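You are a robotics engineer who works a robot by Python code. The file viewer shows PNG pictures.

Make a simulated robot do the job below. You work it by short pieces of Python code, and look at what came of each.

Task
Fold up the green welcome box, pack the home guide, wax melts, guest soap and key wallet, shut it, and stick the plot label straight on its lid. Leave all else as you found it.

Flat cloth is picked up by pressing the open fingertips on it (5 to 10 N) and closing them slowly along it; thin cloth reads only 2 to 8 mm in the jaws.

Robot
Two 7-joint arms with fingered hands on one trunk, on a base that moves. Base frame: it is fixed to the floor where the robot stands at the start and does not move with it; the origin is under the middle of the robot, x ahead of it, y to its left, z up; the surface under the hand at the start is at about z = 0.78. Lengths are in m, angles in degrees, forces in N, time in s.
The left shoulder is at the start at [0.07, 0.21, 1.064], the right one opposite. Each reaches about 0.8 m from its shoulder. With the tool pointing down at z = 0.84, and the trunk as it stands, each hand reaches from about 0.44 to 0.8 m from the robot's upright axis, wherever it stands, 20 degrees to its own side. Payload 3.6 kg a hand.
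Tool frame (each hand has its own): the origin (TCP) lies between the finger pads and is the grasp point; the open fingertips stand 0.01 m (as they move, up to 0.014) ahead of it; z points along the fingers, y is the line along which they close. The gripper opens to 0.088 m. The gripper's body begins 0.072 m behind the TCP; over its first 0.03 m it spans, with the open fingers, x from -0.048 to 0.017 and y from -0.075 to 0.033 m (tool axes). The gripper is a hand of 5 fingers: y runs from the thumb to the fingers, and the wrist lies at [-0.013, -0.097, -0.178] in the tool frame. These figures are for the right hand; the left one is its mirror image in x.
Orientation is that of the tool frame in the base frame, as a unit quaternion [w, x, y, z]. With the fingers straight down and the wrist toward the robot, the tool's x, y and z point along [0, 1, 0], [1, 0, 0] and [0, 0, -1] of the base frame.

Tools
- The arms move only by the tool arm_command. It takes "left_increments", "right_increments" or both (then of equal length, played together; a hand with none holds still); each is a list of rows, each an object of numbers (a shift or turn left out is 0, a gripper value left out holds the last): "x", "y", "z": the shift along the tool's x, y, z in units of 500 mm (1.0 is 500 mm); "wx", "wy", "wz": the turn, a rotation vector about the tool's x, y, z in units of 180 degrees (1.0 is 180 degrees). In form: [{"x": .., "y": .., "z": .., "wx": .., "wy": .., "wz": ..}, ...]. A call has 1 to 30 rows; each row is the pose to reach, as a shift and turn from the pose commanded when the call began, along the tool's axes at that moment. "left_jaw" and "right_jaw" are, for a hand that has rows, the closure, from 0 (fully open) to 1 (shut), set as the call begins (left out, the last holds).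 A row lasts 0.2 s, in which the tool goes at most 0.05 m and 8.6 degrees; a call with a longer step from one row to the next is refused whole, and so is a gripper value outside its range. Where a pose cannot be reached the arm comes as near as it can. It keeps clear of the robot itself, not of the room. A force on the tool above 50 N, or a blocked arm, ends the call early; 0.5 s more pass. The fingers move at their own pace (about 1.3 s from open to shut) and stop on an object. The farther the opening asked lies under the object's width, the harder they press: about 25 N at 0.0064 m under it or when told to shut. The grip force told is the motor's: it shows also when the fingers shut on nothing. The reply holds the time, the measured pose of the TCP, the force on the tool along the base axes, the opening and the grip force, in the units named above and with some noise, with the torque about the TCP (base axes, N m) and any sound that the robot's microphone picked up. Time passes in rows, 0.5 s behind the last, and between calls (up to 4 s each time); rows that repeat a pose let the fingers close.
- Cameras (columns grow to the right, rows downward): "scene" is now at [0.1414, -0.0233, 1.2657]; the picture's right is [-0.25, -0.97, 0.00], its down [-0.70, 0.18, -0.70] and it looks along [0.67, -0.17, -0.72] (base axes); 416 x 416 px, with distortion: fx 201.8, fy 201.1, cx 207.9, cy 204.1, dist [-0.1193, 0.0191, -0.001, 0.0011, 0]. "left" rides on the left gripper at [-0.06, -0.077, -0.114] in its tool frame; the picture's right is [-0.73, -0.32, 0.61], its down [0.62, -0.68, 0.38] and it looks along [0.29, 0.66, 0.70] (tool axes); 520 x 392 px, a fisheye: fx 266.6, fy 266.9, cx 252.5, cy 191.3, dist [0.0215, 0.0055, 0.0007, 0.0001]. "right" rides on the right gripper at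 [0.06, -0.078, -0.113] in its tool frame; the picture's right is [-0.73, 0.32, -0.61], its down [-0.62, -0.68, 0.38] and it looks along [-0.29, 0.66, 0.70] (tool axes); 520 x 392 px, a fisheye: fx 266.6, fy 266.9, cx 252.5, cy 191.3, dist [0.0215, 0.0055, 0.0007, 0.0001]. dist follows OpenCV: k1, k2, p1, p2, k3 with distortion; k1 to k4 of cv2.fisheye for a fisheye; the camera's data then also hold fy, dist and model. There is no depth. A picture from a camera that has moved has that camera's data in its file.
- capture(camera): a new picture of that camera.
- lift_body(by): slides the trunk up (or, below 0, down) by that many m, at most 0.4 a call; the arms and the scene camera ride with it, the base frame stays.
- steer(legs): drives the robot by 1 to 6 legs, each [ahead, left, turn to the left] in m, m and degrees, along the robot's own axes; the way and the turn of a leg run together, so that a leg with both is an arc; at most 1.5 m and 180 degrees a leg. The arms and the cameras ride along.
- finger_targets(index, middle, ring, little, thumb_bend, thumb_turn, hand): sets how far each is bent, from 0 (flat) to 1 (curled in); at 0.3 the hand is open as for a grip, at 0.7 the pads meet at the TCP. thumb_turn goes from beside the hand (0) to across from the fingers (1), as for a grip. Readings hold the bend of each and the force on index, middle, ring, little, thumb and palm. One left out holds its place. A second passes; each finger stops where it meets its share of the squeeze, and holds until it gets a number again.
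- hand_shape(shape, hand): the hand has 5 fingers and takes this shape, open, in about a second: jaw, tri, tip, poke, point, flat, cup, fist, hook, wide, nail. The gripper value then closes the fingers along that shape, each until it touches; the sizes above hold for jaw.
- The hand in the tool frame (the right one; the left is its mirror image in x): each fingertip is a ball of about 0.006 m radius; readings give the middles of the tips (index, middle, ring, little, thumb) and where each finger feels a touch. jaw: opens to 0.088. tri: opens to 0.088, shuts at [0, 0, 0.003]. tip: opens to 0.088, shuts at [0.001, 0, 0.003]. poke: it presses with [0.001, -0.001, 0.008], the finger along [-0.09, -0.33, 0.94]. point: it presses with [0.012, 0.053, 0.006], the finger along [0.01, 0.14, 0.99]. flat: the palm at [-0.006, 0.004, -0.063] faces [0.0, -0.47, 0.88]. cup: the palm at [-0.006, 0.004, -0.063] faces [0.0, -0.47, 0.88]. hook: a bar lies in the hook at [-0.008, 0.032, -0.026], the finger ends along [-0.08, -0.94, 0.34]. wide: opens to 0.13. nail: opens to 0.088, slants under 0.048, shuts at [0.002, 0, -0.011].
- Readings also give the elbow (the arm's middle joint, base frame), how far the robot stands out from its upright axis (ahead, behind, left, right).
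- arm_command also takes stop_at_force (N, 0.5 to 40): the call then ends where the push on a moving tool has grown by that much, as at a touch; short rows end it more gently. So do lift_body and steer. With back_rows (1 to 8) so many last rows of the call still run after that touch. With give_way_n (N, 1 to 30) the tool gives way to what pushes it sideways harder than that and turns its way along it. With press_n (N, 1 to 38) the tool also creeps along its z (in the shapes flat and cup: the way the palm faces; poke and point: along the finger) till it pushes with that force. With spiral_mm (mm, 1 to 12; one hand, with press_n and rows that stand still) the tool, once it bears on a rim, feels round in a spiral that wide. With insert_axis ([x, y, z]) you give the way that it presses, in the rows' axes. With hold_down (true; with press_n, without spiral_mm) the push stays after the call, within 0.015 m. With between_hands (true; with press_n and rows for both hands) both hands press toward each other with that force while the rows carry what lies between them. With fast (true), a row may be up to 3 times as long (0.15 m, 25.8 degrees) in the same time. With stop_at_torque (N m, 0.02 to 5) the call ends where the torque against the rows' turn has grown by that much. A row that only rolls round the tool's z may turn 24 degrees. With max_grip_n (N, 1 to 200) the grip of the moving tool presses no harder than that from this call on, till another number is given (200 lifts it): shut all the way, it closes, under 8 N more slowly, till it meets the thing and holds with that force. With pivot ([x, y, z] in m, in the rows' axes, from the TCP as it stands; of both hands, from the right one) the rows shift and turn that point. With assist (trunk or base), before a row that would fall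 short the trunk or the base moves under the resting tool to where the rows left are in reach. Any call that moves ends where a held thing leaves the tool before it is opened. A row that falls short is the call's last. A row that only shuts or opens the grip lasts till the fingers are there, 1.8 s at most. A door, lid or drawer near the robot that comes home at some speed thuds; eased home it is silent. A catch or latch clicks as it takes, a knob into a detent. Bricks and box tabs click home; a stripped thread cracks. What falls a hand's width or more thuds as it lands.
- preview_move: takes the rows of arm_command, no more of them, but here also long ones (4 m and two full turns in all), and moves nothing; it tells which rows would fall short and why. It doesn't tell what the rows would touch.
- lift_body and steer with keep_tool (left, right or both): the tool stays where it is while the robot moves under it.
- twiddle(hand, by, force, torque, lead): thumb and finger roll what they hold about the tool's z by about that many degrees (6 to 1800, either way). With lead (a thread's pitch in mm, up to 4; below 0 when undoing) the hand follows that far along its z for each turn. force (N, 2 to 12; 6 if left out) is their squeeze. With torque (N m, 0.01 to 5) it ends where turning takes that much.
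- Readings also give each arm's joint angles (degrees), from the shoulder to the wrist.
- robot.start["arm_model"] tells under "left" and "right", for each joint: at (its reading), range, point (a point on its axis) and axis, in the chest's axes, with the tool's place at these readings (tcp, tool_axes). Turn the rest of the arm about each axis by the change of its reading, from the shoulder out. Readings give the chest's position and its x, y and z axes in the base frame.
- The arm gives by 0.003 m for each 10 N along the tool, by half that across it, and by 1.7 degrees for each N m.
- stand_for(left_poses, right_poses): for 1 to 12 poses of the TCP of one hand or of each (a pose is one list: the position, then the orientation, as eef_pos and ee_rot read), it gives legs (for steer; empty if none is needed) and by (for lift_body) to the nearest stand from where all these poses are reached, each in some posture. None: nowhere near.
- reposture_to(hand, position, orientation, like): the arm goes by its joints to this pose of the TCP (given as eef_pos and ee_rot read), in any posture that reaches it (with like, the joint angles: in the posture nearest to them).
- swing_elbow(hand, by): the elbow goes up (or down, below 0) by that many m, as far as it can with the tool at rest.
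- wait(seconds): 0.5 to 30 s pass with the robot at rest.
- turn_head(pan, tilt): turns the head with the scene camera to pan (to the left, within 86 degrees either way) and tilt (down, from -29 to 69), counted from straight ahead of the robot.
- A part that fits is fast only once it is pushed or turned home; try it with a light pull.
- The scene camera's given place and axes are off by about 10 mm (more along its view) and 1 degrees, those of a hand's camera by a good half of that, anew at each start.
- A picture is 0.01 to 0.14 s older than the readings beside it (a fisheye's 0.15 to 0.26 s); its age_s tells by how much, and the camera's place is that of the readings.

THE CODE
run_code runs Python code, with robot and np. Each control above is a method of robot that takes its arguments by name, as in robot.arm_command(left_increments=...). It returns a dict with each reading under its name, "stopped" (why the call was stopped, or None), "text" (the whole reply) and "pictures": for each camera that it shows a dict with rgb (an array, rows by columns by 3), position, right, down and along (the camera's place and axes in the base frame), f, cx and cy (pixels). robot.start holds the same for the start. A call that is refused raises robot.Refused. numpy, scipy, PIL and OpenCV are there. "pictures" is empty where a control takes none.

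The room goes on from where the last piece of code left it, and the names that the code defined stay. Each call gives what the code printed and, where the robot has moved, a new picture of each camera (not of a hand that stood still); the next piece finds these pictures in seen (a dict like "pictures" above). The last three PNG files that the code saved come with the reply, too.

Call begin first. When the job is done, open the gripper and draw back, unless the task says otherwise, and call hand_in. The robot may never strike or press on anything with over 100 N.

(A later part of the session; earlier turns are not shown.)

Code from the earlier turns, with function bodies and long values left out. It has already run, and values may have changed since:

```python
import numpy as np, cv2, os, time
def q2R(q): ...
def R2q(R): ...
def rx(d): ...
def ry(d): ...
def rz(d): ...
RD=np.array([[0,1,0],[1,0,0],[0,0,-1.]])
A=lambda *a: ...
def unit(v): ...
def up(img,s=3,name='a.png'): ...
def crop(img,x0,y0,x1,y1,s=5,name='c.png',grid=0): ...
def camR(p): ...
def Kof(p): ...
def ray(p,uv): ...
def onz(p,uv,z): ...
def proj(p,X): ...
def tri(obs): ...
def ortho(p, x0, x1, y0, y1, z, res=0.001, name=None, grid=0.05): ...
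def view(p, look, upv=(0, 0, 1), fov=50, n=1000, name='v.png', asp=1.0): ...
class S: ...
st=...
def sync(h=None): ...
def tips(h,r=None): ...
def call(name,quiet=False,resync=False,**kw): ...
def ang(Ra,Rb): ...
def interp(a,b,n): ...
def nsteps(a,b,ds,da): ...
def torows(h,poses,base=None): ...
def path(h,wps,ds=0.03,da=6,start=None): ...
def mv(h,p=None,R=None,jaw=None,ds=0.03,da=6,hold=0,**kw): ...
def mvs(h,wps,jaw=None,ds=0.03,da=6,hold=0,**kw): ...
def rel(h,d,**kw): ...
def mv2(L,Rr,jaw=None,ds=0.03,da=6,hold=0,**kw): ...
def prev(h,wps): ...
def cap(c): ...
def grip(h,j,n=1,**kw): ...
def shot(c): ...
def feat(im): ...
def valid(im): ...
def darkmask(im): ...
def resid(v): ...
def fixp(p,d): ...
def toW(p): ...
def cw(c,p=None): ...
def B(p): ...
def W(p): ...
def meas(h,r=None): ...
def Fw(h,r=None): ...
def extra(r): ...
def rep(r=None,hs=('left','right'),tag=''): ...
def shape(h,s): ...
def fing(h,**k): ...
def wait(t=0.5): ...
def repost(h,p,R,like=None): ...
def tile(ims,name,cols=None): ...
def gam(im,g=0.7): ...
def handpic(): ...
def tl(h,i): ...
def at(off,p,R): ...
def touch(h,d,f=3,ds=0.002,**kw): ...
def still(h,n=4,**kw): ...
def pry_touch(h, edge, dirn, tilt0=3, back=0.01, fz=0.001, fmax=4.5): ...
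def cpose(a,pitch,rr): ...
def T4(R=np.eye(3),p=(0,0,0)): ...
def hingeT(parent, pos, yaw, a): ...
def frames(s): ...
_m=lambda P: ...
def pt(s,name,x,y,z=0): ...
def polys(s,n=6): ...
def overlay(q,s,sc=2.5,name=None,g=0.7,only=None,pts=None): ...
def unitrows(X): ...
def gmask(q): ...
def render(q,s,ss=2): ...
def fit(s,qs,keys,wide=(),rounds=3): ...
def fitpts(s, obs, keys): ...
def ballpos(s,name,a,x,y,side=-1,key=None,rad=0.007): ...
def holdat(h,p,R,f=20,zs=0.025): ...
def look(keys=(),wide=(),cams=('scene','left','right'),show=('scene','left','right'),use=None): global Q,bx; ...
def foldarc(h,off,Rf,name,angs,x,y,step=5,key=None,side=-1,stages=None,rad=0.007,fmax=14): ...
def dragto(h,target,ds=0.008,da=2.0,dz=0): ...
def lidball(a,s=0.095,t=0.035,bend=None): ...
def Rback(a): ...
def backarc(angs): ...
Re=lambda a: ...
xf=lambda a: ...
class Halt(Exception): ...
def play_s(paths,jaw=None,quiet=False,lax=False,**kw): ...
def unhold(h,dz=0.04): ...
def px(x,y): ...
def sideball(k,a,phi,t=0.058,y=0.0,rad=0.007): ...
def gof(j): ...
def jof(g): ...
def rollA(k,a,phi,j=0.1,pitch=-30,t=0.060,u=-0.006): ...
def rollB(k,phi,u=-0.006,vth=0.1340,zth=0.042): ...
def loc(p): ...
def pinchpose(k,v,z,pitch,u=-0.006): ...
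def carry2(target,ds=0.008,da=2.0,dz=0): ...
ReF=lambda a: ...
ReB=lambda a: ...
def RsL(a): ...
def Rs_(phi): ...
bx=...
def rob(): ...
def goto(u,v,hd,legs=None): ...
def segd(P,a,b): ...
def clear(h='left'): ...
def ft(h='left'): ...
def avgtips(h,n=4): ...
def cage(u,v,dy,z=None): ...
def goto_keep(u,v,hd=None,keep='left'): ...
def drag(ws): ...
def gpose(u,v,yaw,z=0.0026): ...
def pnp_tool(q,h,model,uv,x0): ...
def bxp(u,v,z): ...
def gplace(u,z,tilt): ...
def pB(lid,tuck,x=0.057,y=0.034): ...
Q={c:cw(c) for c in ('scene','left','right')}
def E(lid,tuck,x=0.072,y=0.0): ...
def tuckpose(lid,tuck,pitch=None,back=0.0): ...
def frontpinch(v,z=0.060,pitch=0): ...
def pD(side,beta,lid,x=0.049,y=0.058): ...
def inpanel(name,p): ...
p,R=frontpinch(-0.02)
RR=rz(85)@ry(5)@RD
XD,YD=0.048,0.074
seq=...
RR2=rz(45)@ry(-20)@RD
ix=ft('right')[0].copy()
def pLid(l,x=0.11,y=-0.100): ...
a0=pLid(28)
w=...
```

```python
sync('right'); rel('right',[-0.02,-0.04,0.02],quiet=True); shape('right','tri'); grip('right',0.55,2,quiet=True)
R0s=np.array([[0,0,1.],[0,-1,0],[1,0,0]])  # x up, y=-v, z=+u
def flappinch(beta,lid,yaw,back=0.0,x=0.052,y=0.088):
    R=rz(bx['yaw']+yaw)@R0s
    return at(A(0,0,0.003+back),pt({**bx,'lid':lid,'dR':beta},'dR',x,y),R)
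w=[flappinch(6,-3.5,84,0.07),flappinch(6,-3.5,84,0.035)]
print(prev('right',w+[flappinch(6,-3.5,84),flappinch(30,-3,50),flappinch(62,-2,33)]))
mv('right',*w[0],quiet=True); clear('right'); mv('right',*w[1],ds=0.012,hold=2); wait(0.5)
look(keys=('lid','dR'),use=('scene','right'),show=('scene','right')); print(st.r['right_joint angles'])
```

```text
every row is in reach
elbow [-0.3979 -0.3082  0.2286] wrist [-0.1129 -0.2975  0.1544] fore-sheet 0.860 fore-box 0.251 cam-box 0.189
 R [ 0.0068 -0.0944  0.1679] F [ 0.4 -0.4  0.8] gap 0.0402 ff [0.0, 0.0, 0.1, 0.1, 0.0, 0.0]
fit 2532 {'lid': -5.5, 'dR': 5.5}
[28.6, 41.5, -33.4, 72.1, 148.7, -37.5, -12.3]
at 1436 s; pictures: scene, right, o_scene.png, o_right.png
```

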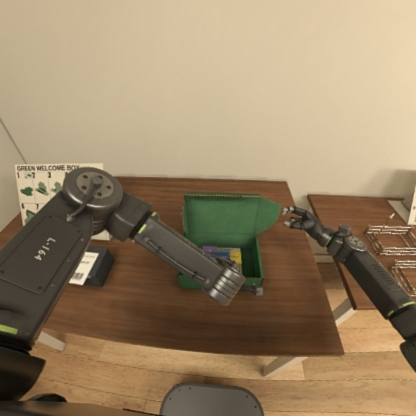

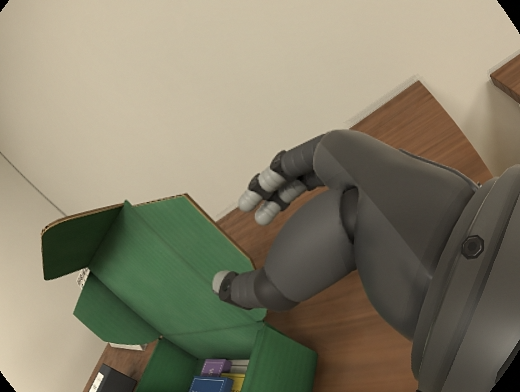

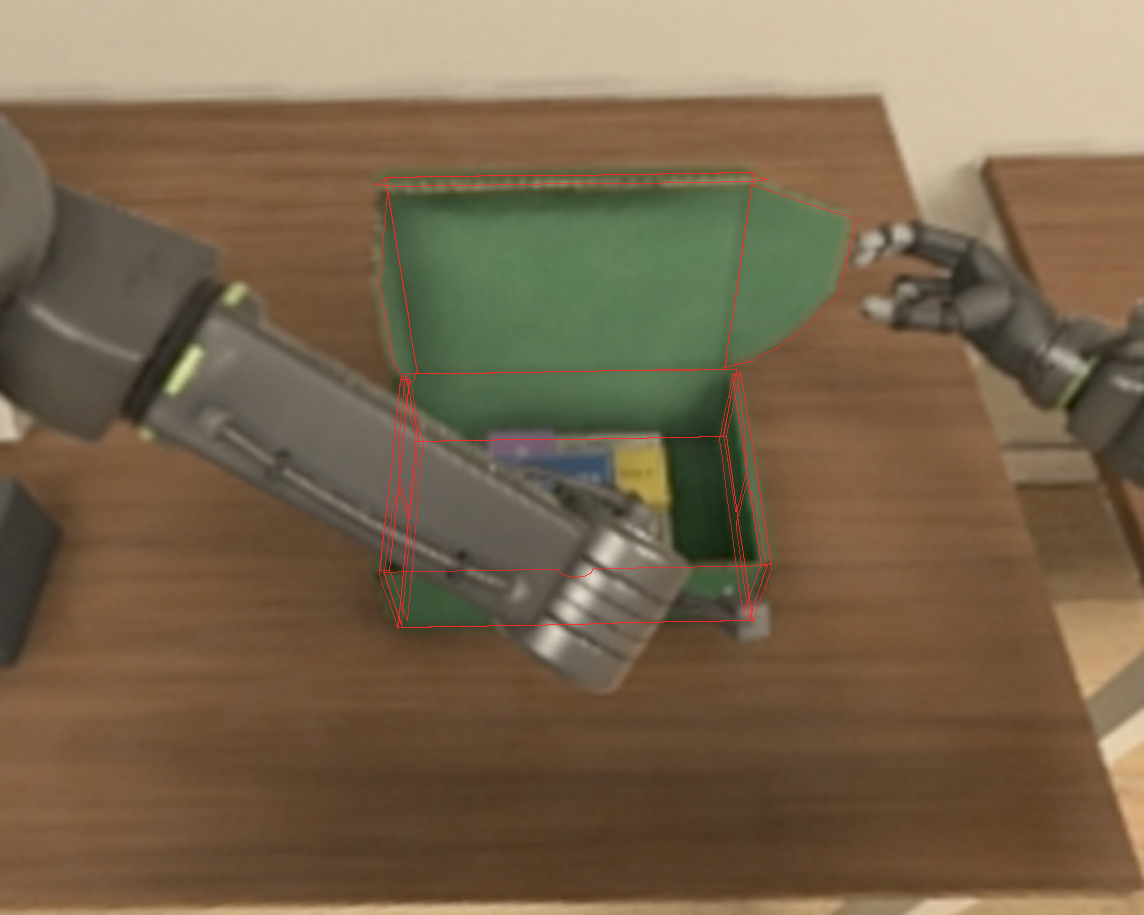

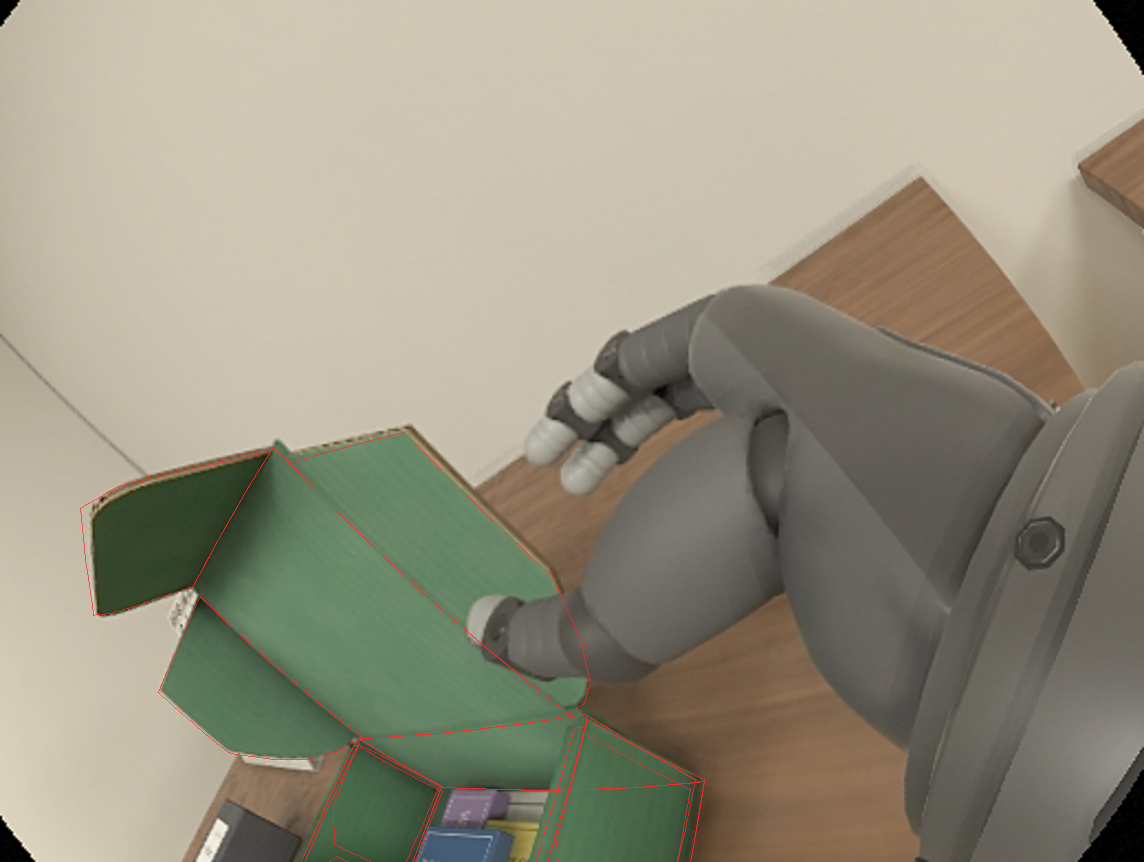

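```python
def flappinch(beta,lid,yaw,back=0.0,x=0.052,y=0.088):
    R=rz(bx['yaw'])@ry(-(bx['back']-90+lid))@rz(yaw)@R0s
    return at(A(0,0,0.003+back),pt({**bx,'lid':lid,'dR':beta},'dR',x,y),R)
mv('right',*flappinch(6,-4,84),ds=0.008,hold=1,quiet=True); grip('right',1.0,5,max_grip_n=200)
for b,l,y in [(14,-4,60),(28,-3,46),(45,-2,36),(65,-1,30)]:
    mv('right',*flappinch(b,l,y),ds=0.003,da=2,hold=1,stop_at_force=10); rep()
    if st.r['stopped']: break
bx.update(dR=b,lid=l); clear('right')
look(keys=('lid','dR'),use=('scene','right'),show=('scene','right'))
```

```text
R [ 0.0101 -0.0593  0.1678] F [-0.1  1.9 -0.6] gap 0.0 ff [11.9, 11.4, 0.0, 0.0, 23.0, 0.0]
 L [-0.1589  0.0867  0.0573] F [0.4 0.7 8.1] gap 0.0 ff [18.4, 8.3, 0.0, 0.0, 26.9, 0.0]
 R [ 0.0029 -0.0589  0.1675] F [-0.1  0.6 -0.1] gap 0.0 ff [12.9, 11.3, 0.0, 0.1, 24.1, 0.0]
 L [-0.1591  0.0866  0.0572] F [-1.   1.1  9.6] gap 0.0 ff [18.2, 8.1, 0.0, 0.0, 27.2, 0.1]
 R [-0.0117 -0.0543  0.1702] F [ 1.5 -1.4 -1.8] gap 0.0 ff [12.9, 12.3, 0.0, 0.0, 23.7, 0.0]
 L [-0.1592  0.0866  0.0571] F [-1.1  1.4  8.5] gap 0.0 ff [18.1, 8.0, 0.1, 0.1, 27.4, 0.0]
 R [-0.0264 -0.0463  0.1707] F [ 1.7 -2.7 -1.6] gap 0.0 ff [13.6, 13.3, 0.2, 0.1, 24.2, 0.1]
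 L [-0.1591  0.0868  0.0571] F [-1.4  0.2  9.4] gap 0.0 ff [18.3, 8.1, 0.0, 0.0, 27.3, 0.1]
 R [-0.0383 -0.0301  0.1719] F [ 1.8 -2.3 -2.2] gap 0.0 ff [14.0, 12.1, 0.1, 0.0, 23.0, 0.0]
elbow [-0.4144 -0.2711  0.1855] wrist [-0.2414 -0.0352  0.1731] fore-sheet 0.652 fore-box 0.123 cam-box 0.126
fit 2669 {'lid': 0.2, 'dR': 66.5}
at 1450 s; pictures: scene, right, o_scene.png, o_right.png
```

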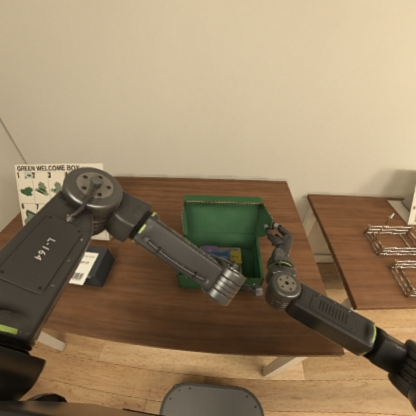

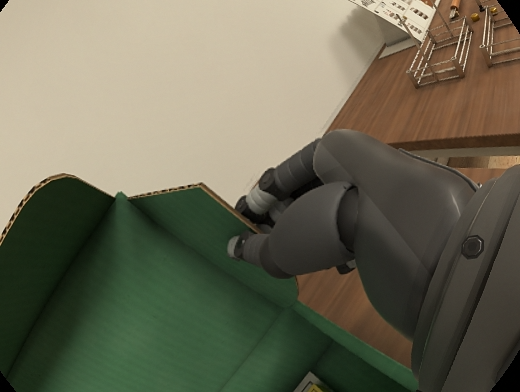

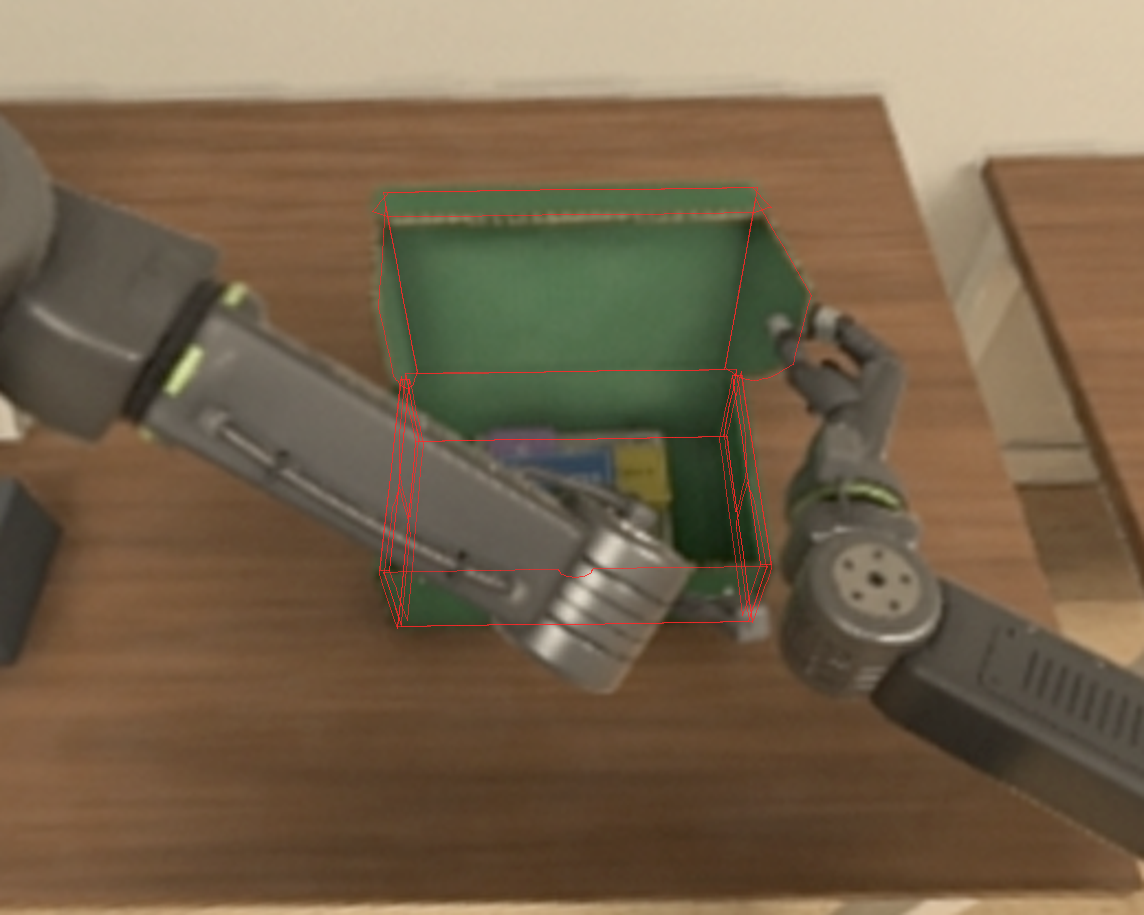

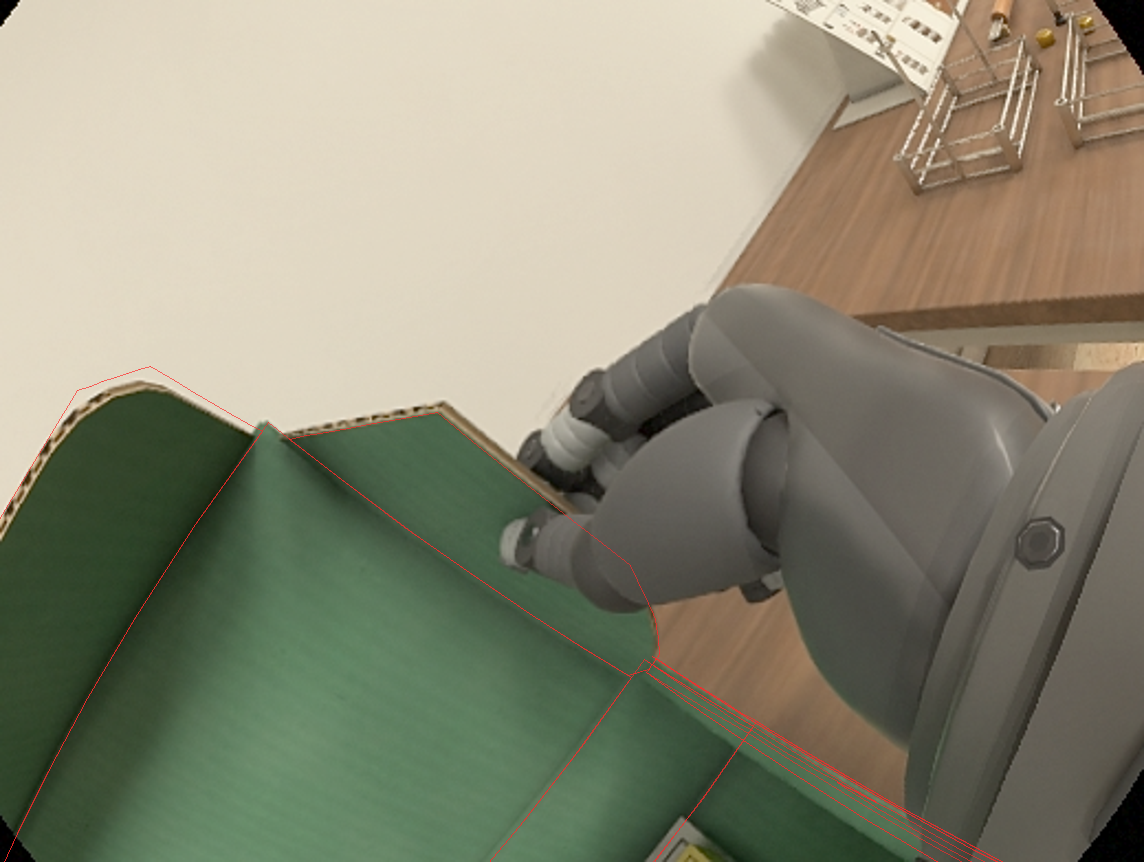

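```python
mv('right',*flappinch(42,0,44),ds=0.004,da=2.5,hold=1,quiet=True); grip('right',0.5,4)
p,R=st.cmd['right']; mv('right',p-0.05*R[:,2]+[0,-0.02,0],R,ds=0.01,quiet=True)
RR=rz(80)@ry(3)@RD
w=[(A(-0.06,-0.17,0.20),RR)]; print(prev('right',w))
mvs('right',w,quiet=True); shape('right','point'); fing('right',index=0.0); wait(2); ix=ft('right')[0].copy(); print(ix,st.r['right_joint angles']); clear('right')
bx.update(dR=38); look(keys=('lid','dR'),use=('scene','right'),show=('scene','right'))
```

```text
R [-0.0274 -0.0463  0.169 ] F [-0.3  0.3  0.6] gap 0.044 ff [0.1, 0.1, 0.1, 0.0, 0.0, 0.0]
every row is in reach
[ 0.0099  0.0807 -0.0199] [103.2, 55.3, -115.5, 81.5, -48.0, 60.9, 110.7]
elbow [-0.3405 -0.3379  0.444 ] wrist [-0.0631 -0.2561  0.3829] fore-sheet 0.834 fore-box 0.279 cam-box 0.234
fit 3410 {'lid': -0.2, 'dR': 42.8}
at 1468 s; pictures: scene, right, o_scene.png, o_right.png
```

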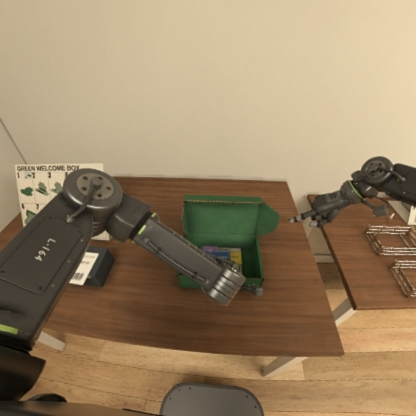

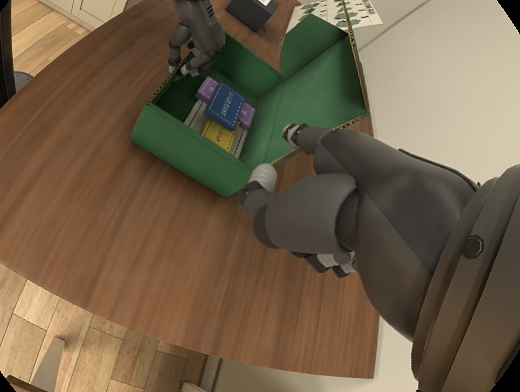

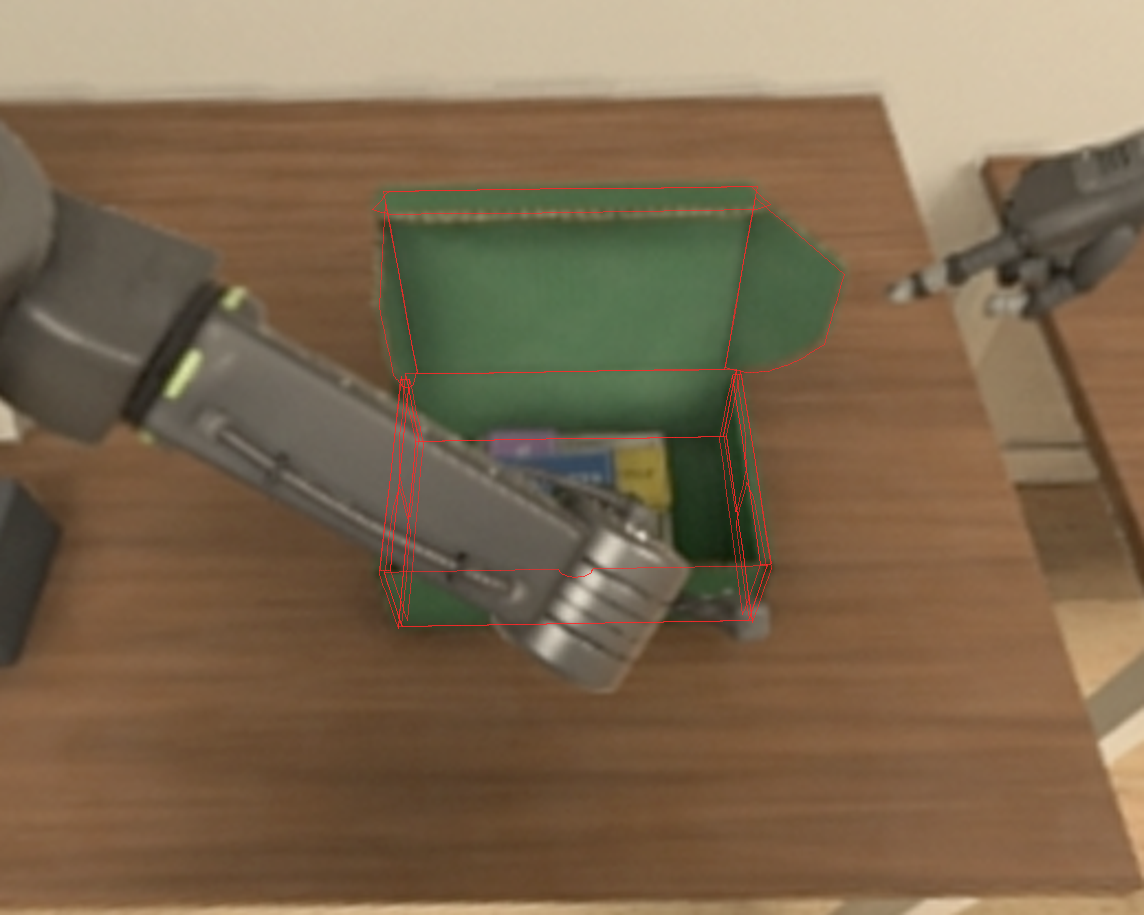

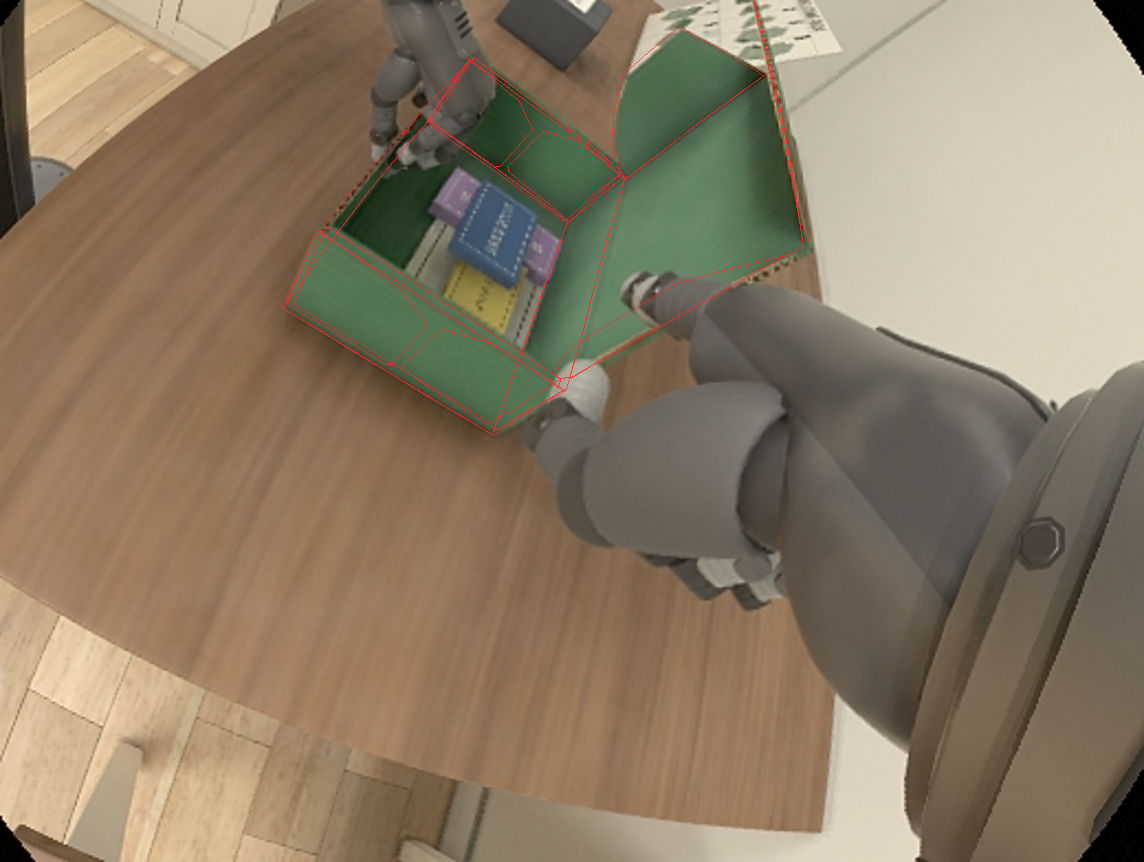

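```python
XD,YD=0.047,0.068
a0=pD('R',28,0,XD,YD)
mvs('right',[at(ix,a0+[0,-0.035,0.01],RR),at(ix,a0,RR)],ds=0.012,quiet=True)
mvs('right',[at(ix,pD('R',b,l,XD,YD),RR) for b,l in [(43,0),(55,3),(68,5),(80,5),(95,3)]],ds=0.004,hold=1,stop_at_force=6); rep()
bx.update(dR=88,lid=3); look(keys=('lid','dR'),use=('scene','right'),show=('right',)); print(inpanel('dR',tips('right')[0]))
if not st.r['stopped'] and bx['lid']<20:
    RRb=rz(60)@ry(0)@RD
    mvs('right',[at(ix,pD('R',105,1,XD,0.072),rz(70)@ry(1)@RD),at(ix,pD('R',117,-1,0.046,0.076),RRb),at(ix,pD('R',128,-3,0.046,0.078),RRb)],ds=0.004,da=2.5,hold=2,stop_at_force=6); rep()
    bx.update(dR=122,lid=-3); look(keys=('lid',),use=('scene','right'),show=('scene','right','left')); print(inpanel('dR',tips('right')[0]))
```

```text
L [-0.1596  0.0891  0.0555] F [-0.8 -1.7 10. ] gap 0.0 ff [17.8, 8.2, 0.1, 0.1, 26.5, 0.1]
 R [-0.0467 -0.0911  0.1311] F [ 0.  -0.7  0. ] gap 0.0325 ff [0.8, 0.0, 0.0, 0.0, 0.0, 0.0]
fit 5843 {'lid': -0.5, 'dR': 95.5}
[ 0.0523  0.0571 -0.0152]
 L [-0.1596  0.0891  0.0555] F [ 0.7 -2.2  9.8] gap 0.0 ff [18.2, 9.1, 0.1, 0.0, 26.7, 0.1]
 R [-0.0595 -0.0588  0.1404] F [-0.4 -0.4  0.1] gap 0.0348 ff [1.2, 0.1, 0.1, 0.1, 0.0, 0.0]
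fit 6748 {'lid': -6.8}
[ 0.0434  0.069  -0.0095]
at 1480 s; pictures: scene, right, o_scene.png, o_right.png, o_left.png
```

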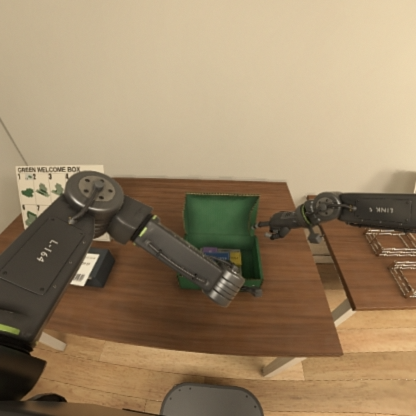

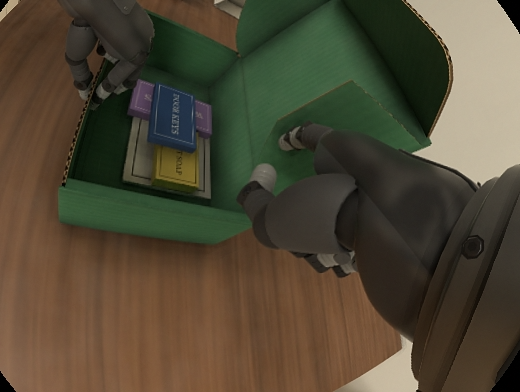

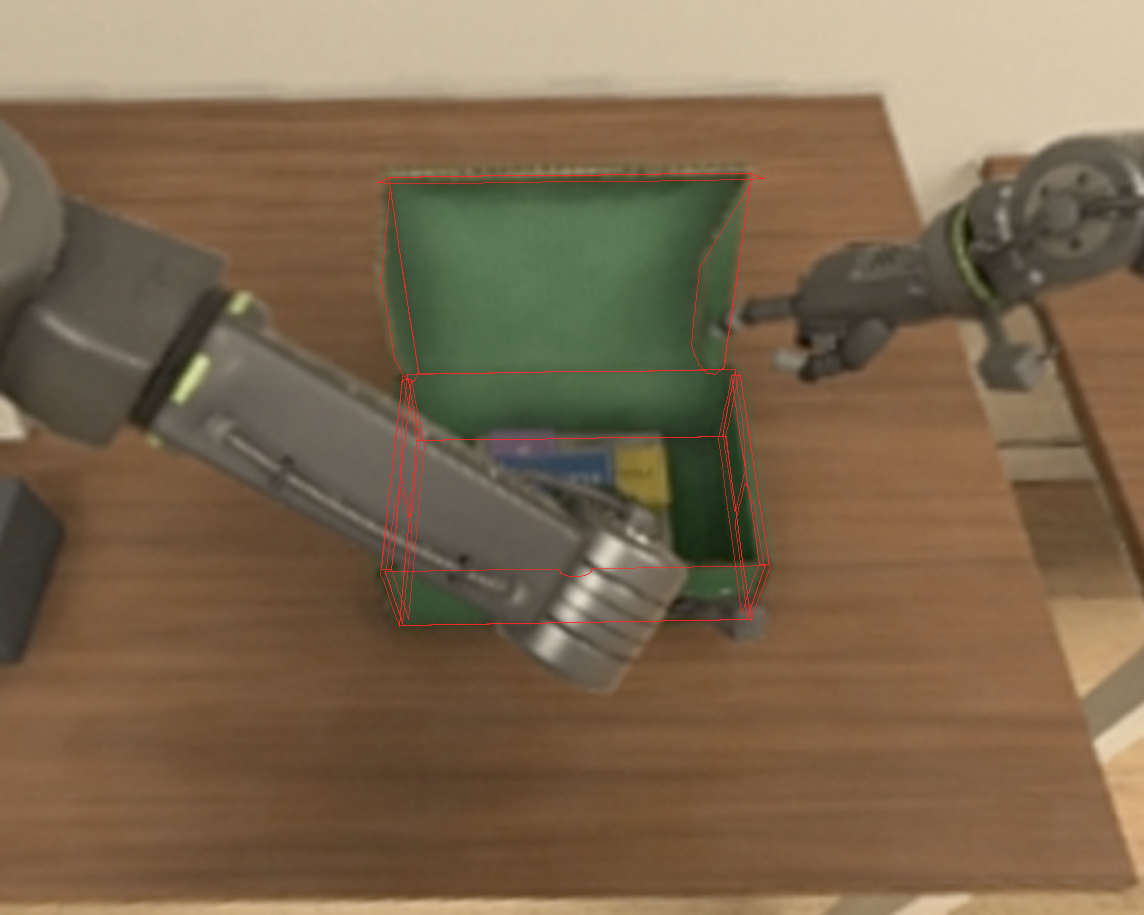

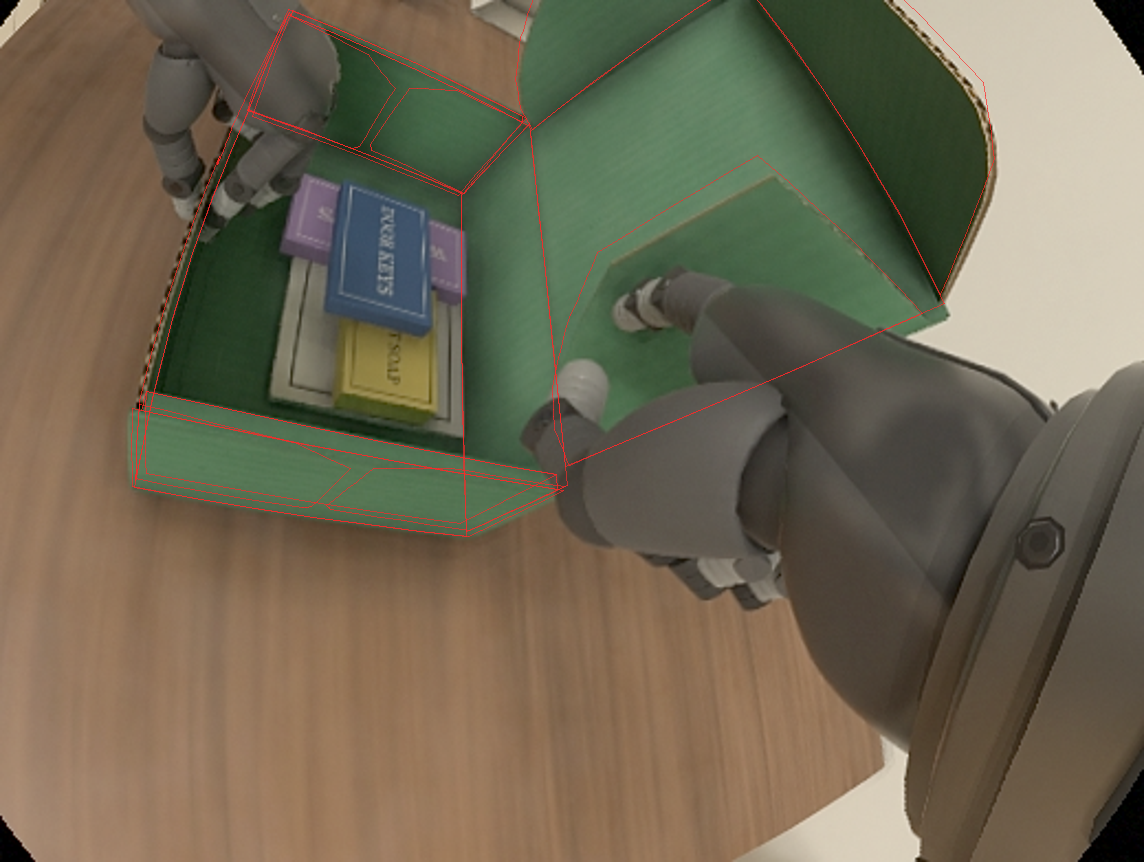

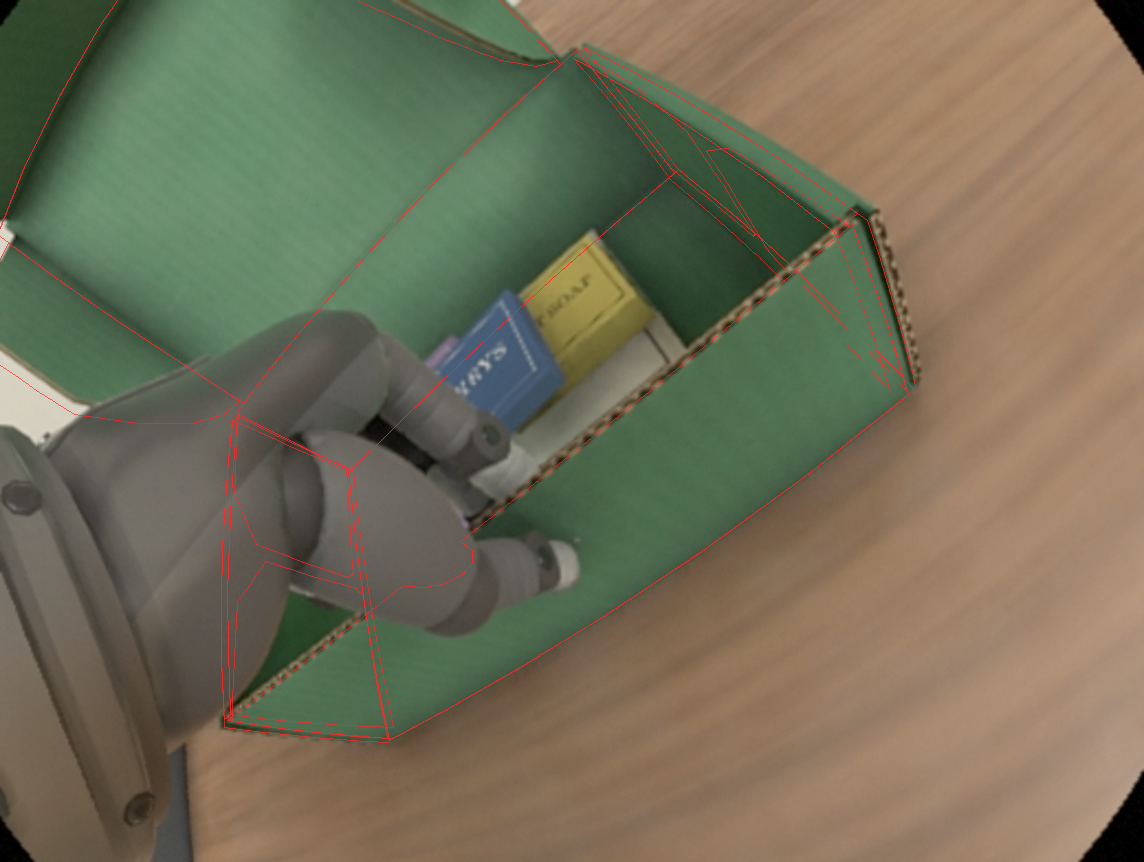

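```python
sync('right')
mvs('right',[at(ix,pD('R',b,-3,0.046,0.078),RRb) for b in (108,90,70)]+[at(ix,pD('R',70,-3,0.046,0.078)+[-0.03,-0.05,0.03],RRb)],ds=0.006,hold=2,quiet=True); wait(0.5)
bx.update(dR=86,lid=-2); look(keys=('lid','dR'),use=('scene','right'),show=('scene','right','left'))
```

```text
fit 3491 {'lid': -4.5, 'dR': 90.8}
at 1485 s; pictures: scene, right, o_scene.png, o_right.png, o_left.png
```

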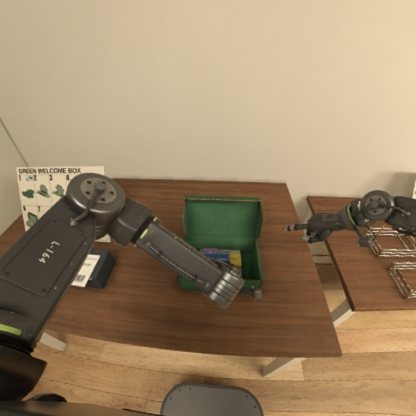

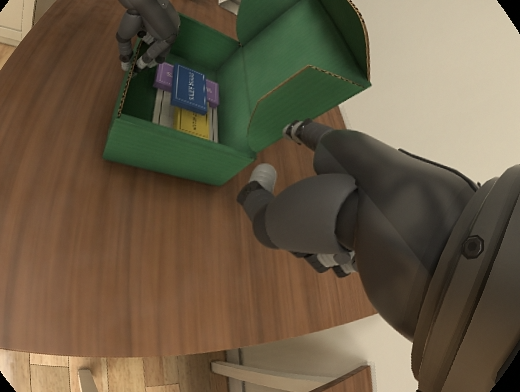

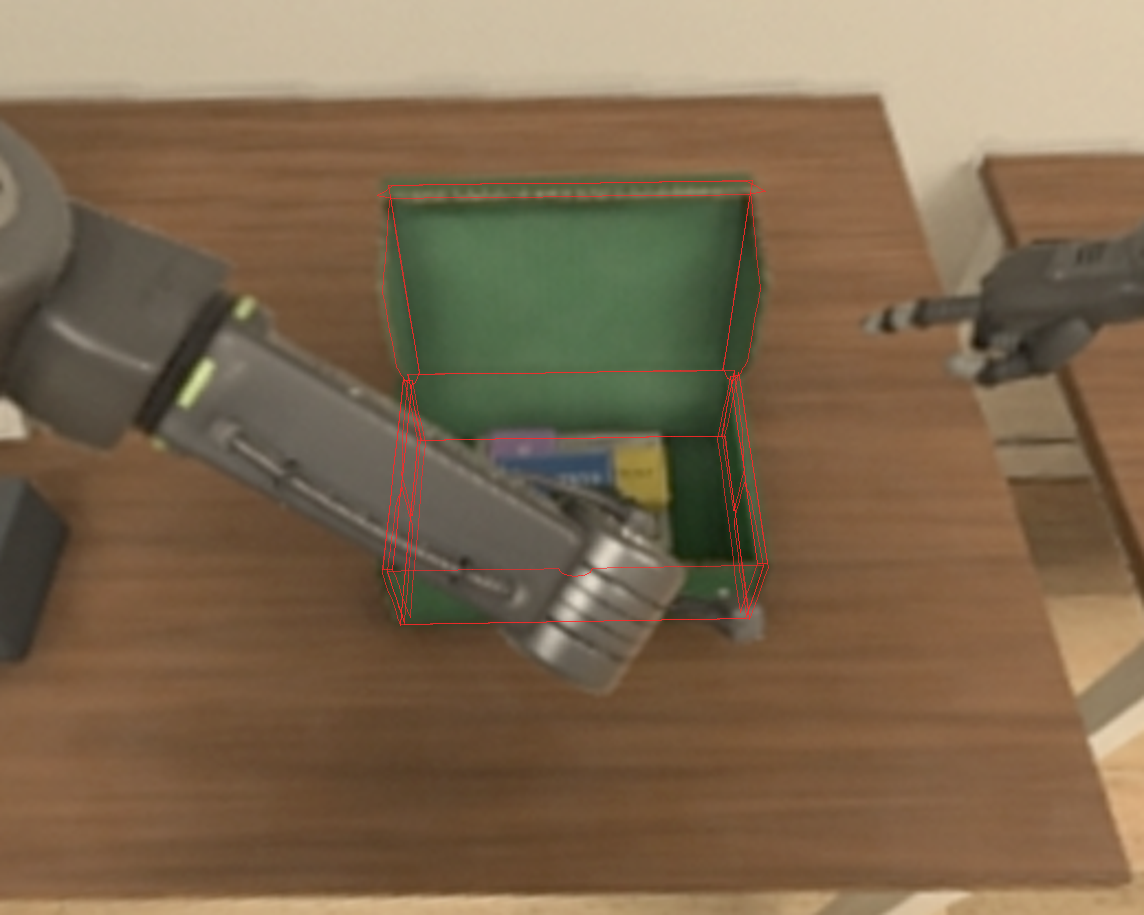

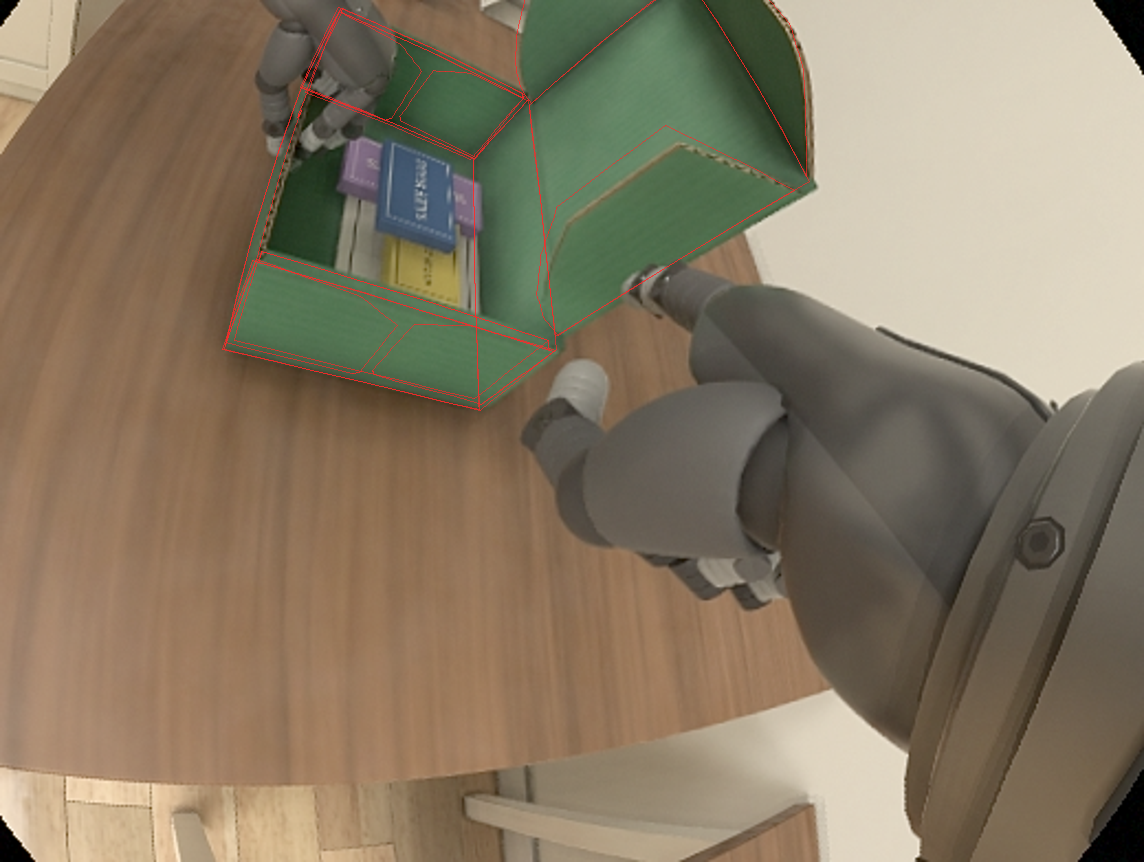

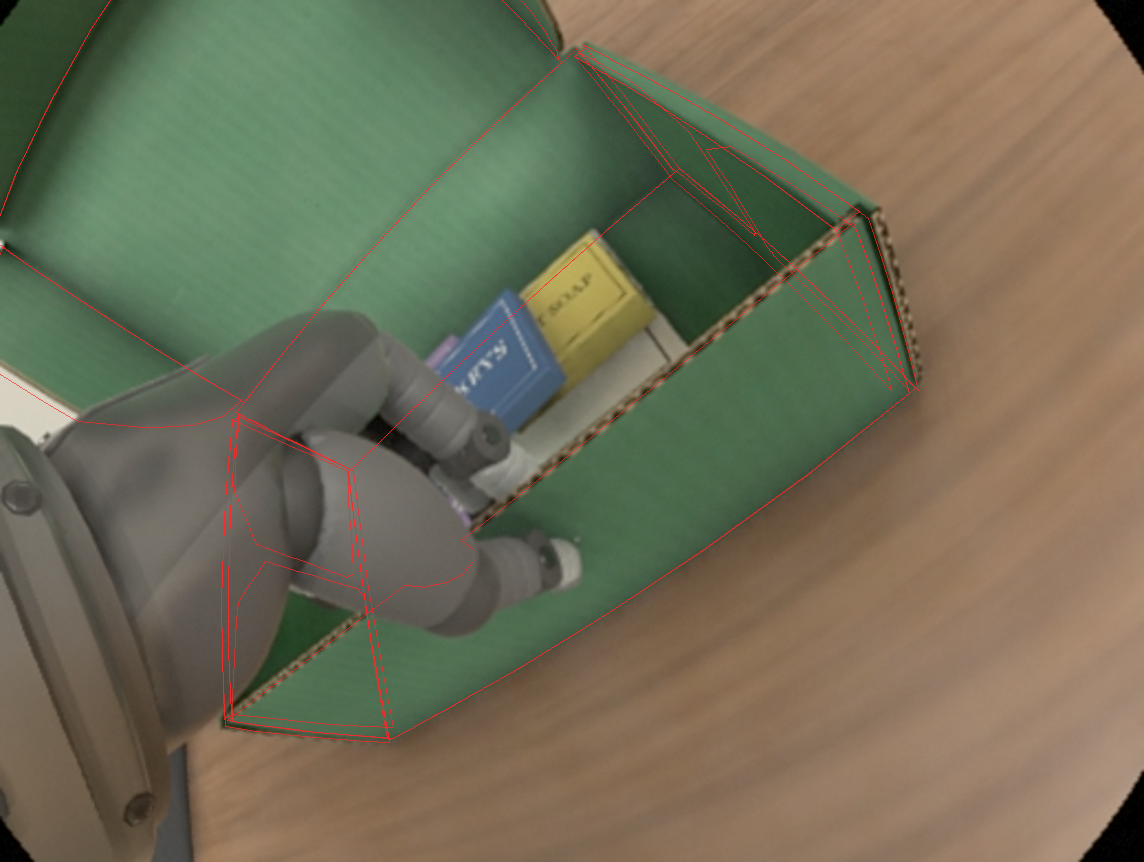

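```python
q1=Q['right']
mv('right',A(-0.16,-0.12,0.26),rz(25)@ry(-15)@RD,quiet=True,hold=2,lax=True); wait(0.5)
look(show=('right',)); q2=Q['right']; up(gam(q2['rgb']),2.2,'a.png')
```

```text
!! off right [ 0.0299 -0.0169 -0.0352] 19.4
 R [-0.1301 -0.1369  0.2248] F [-0.8 -0.5 -0.2] gap 0.0399 ff [0.0, 0.1, 0.1, 0.1, 0.1, 0.0]
   >> right hand out of reach, approached as far as the arm can: row 5 (row 5: joint 6, 7 at its end (1 is at the shoulder); short by 0.013 m and 4.0 degrees)
at 1489 s; pictures: scene, right, o_right.png, a.png
```

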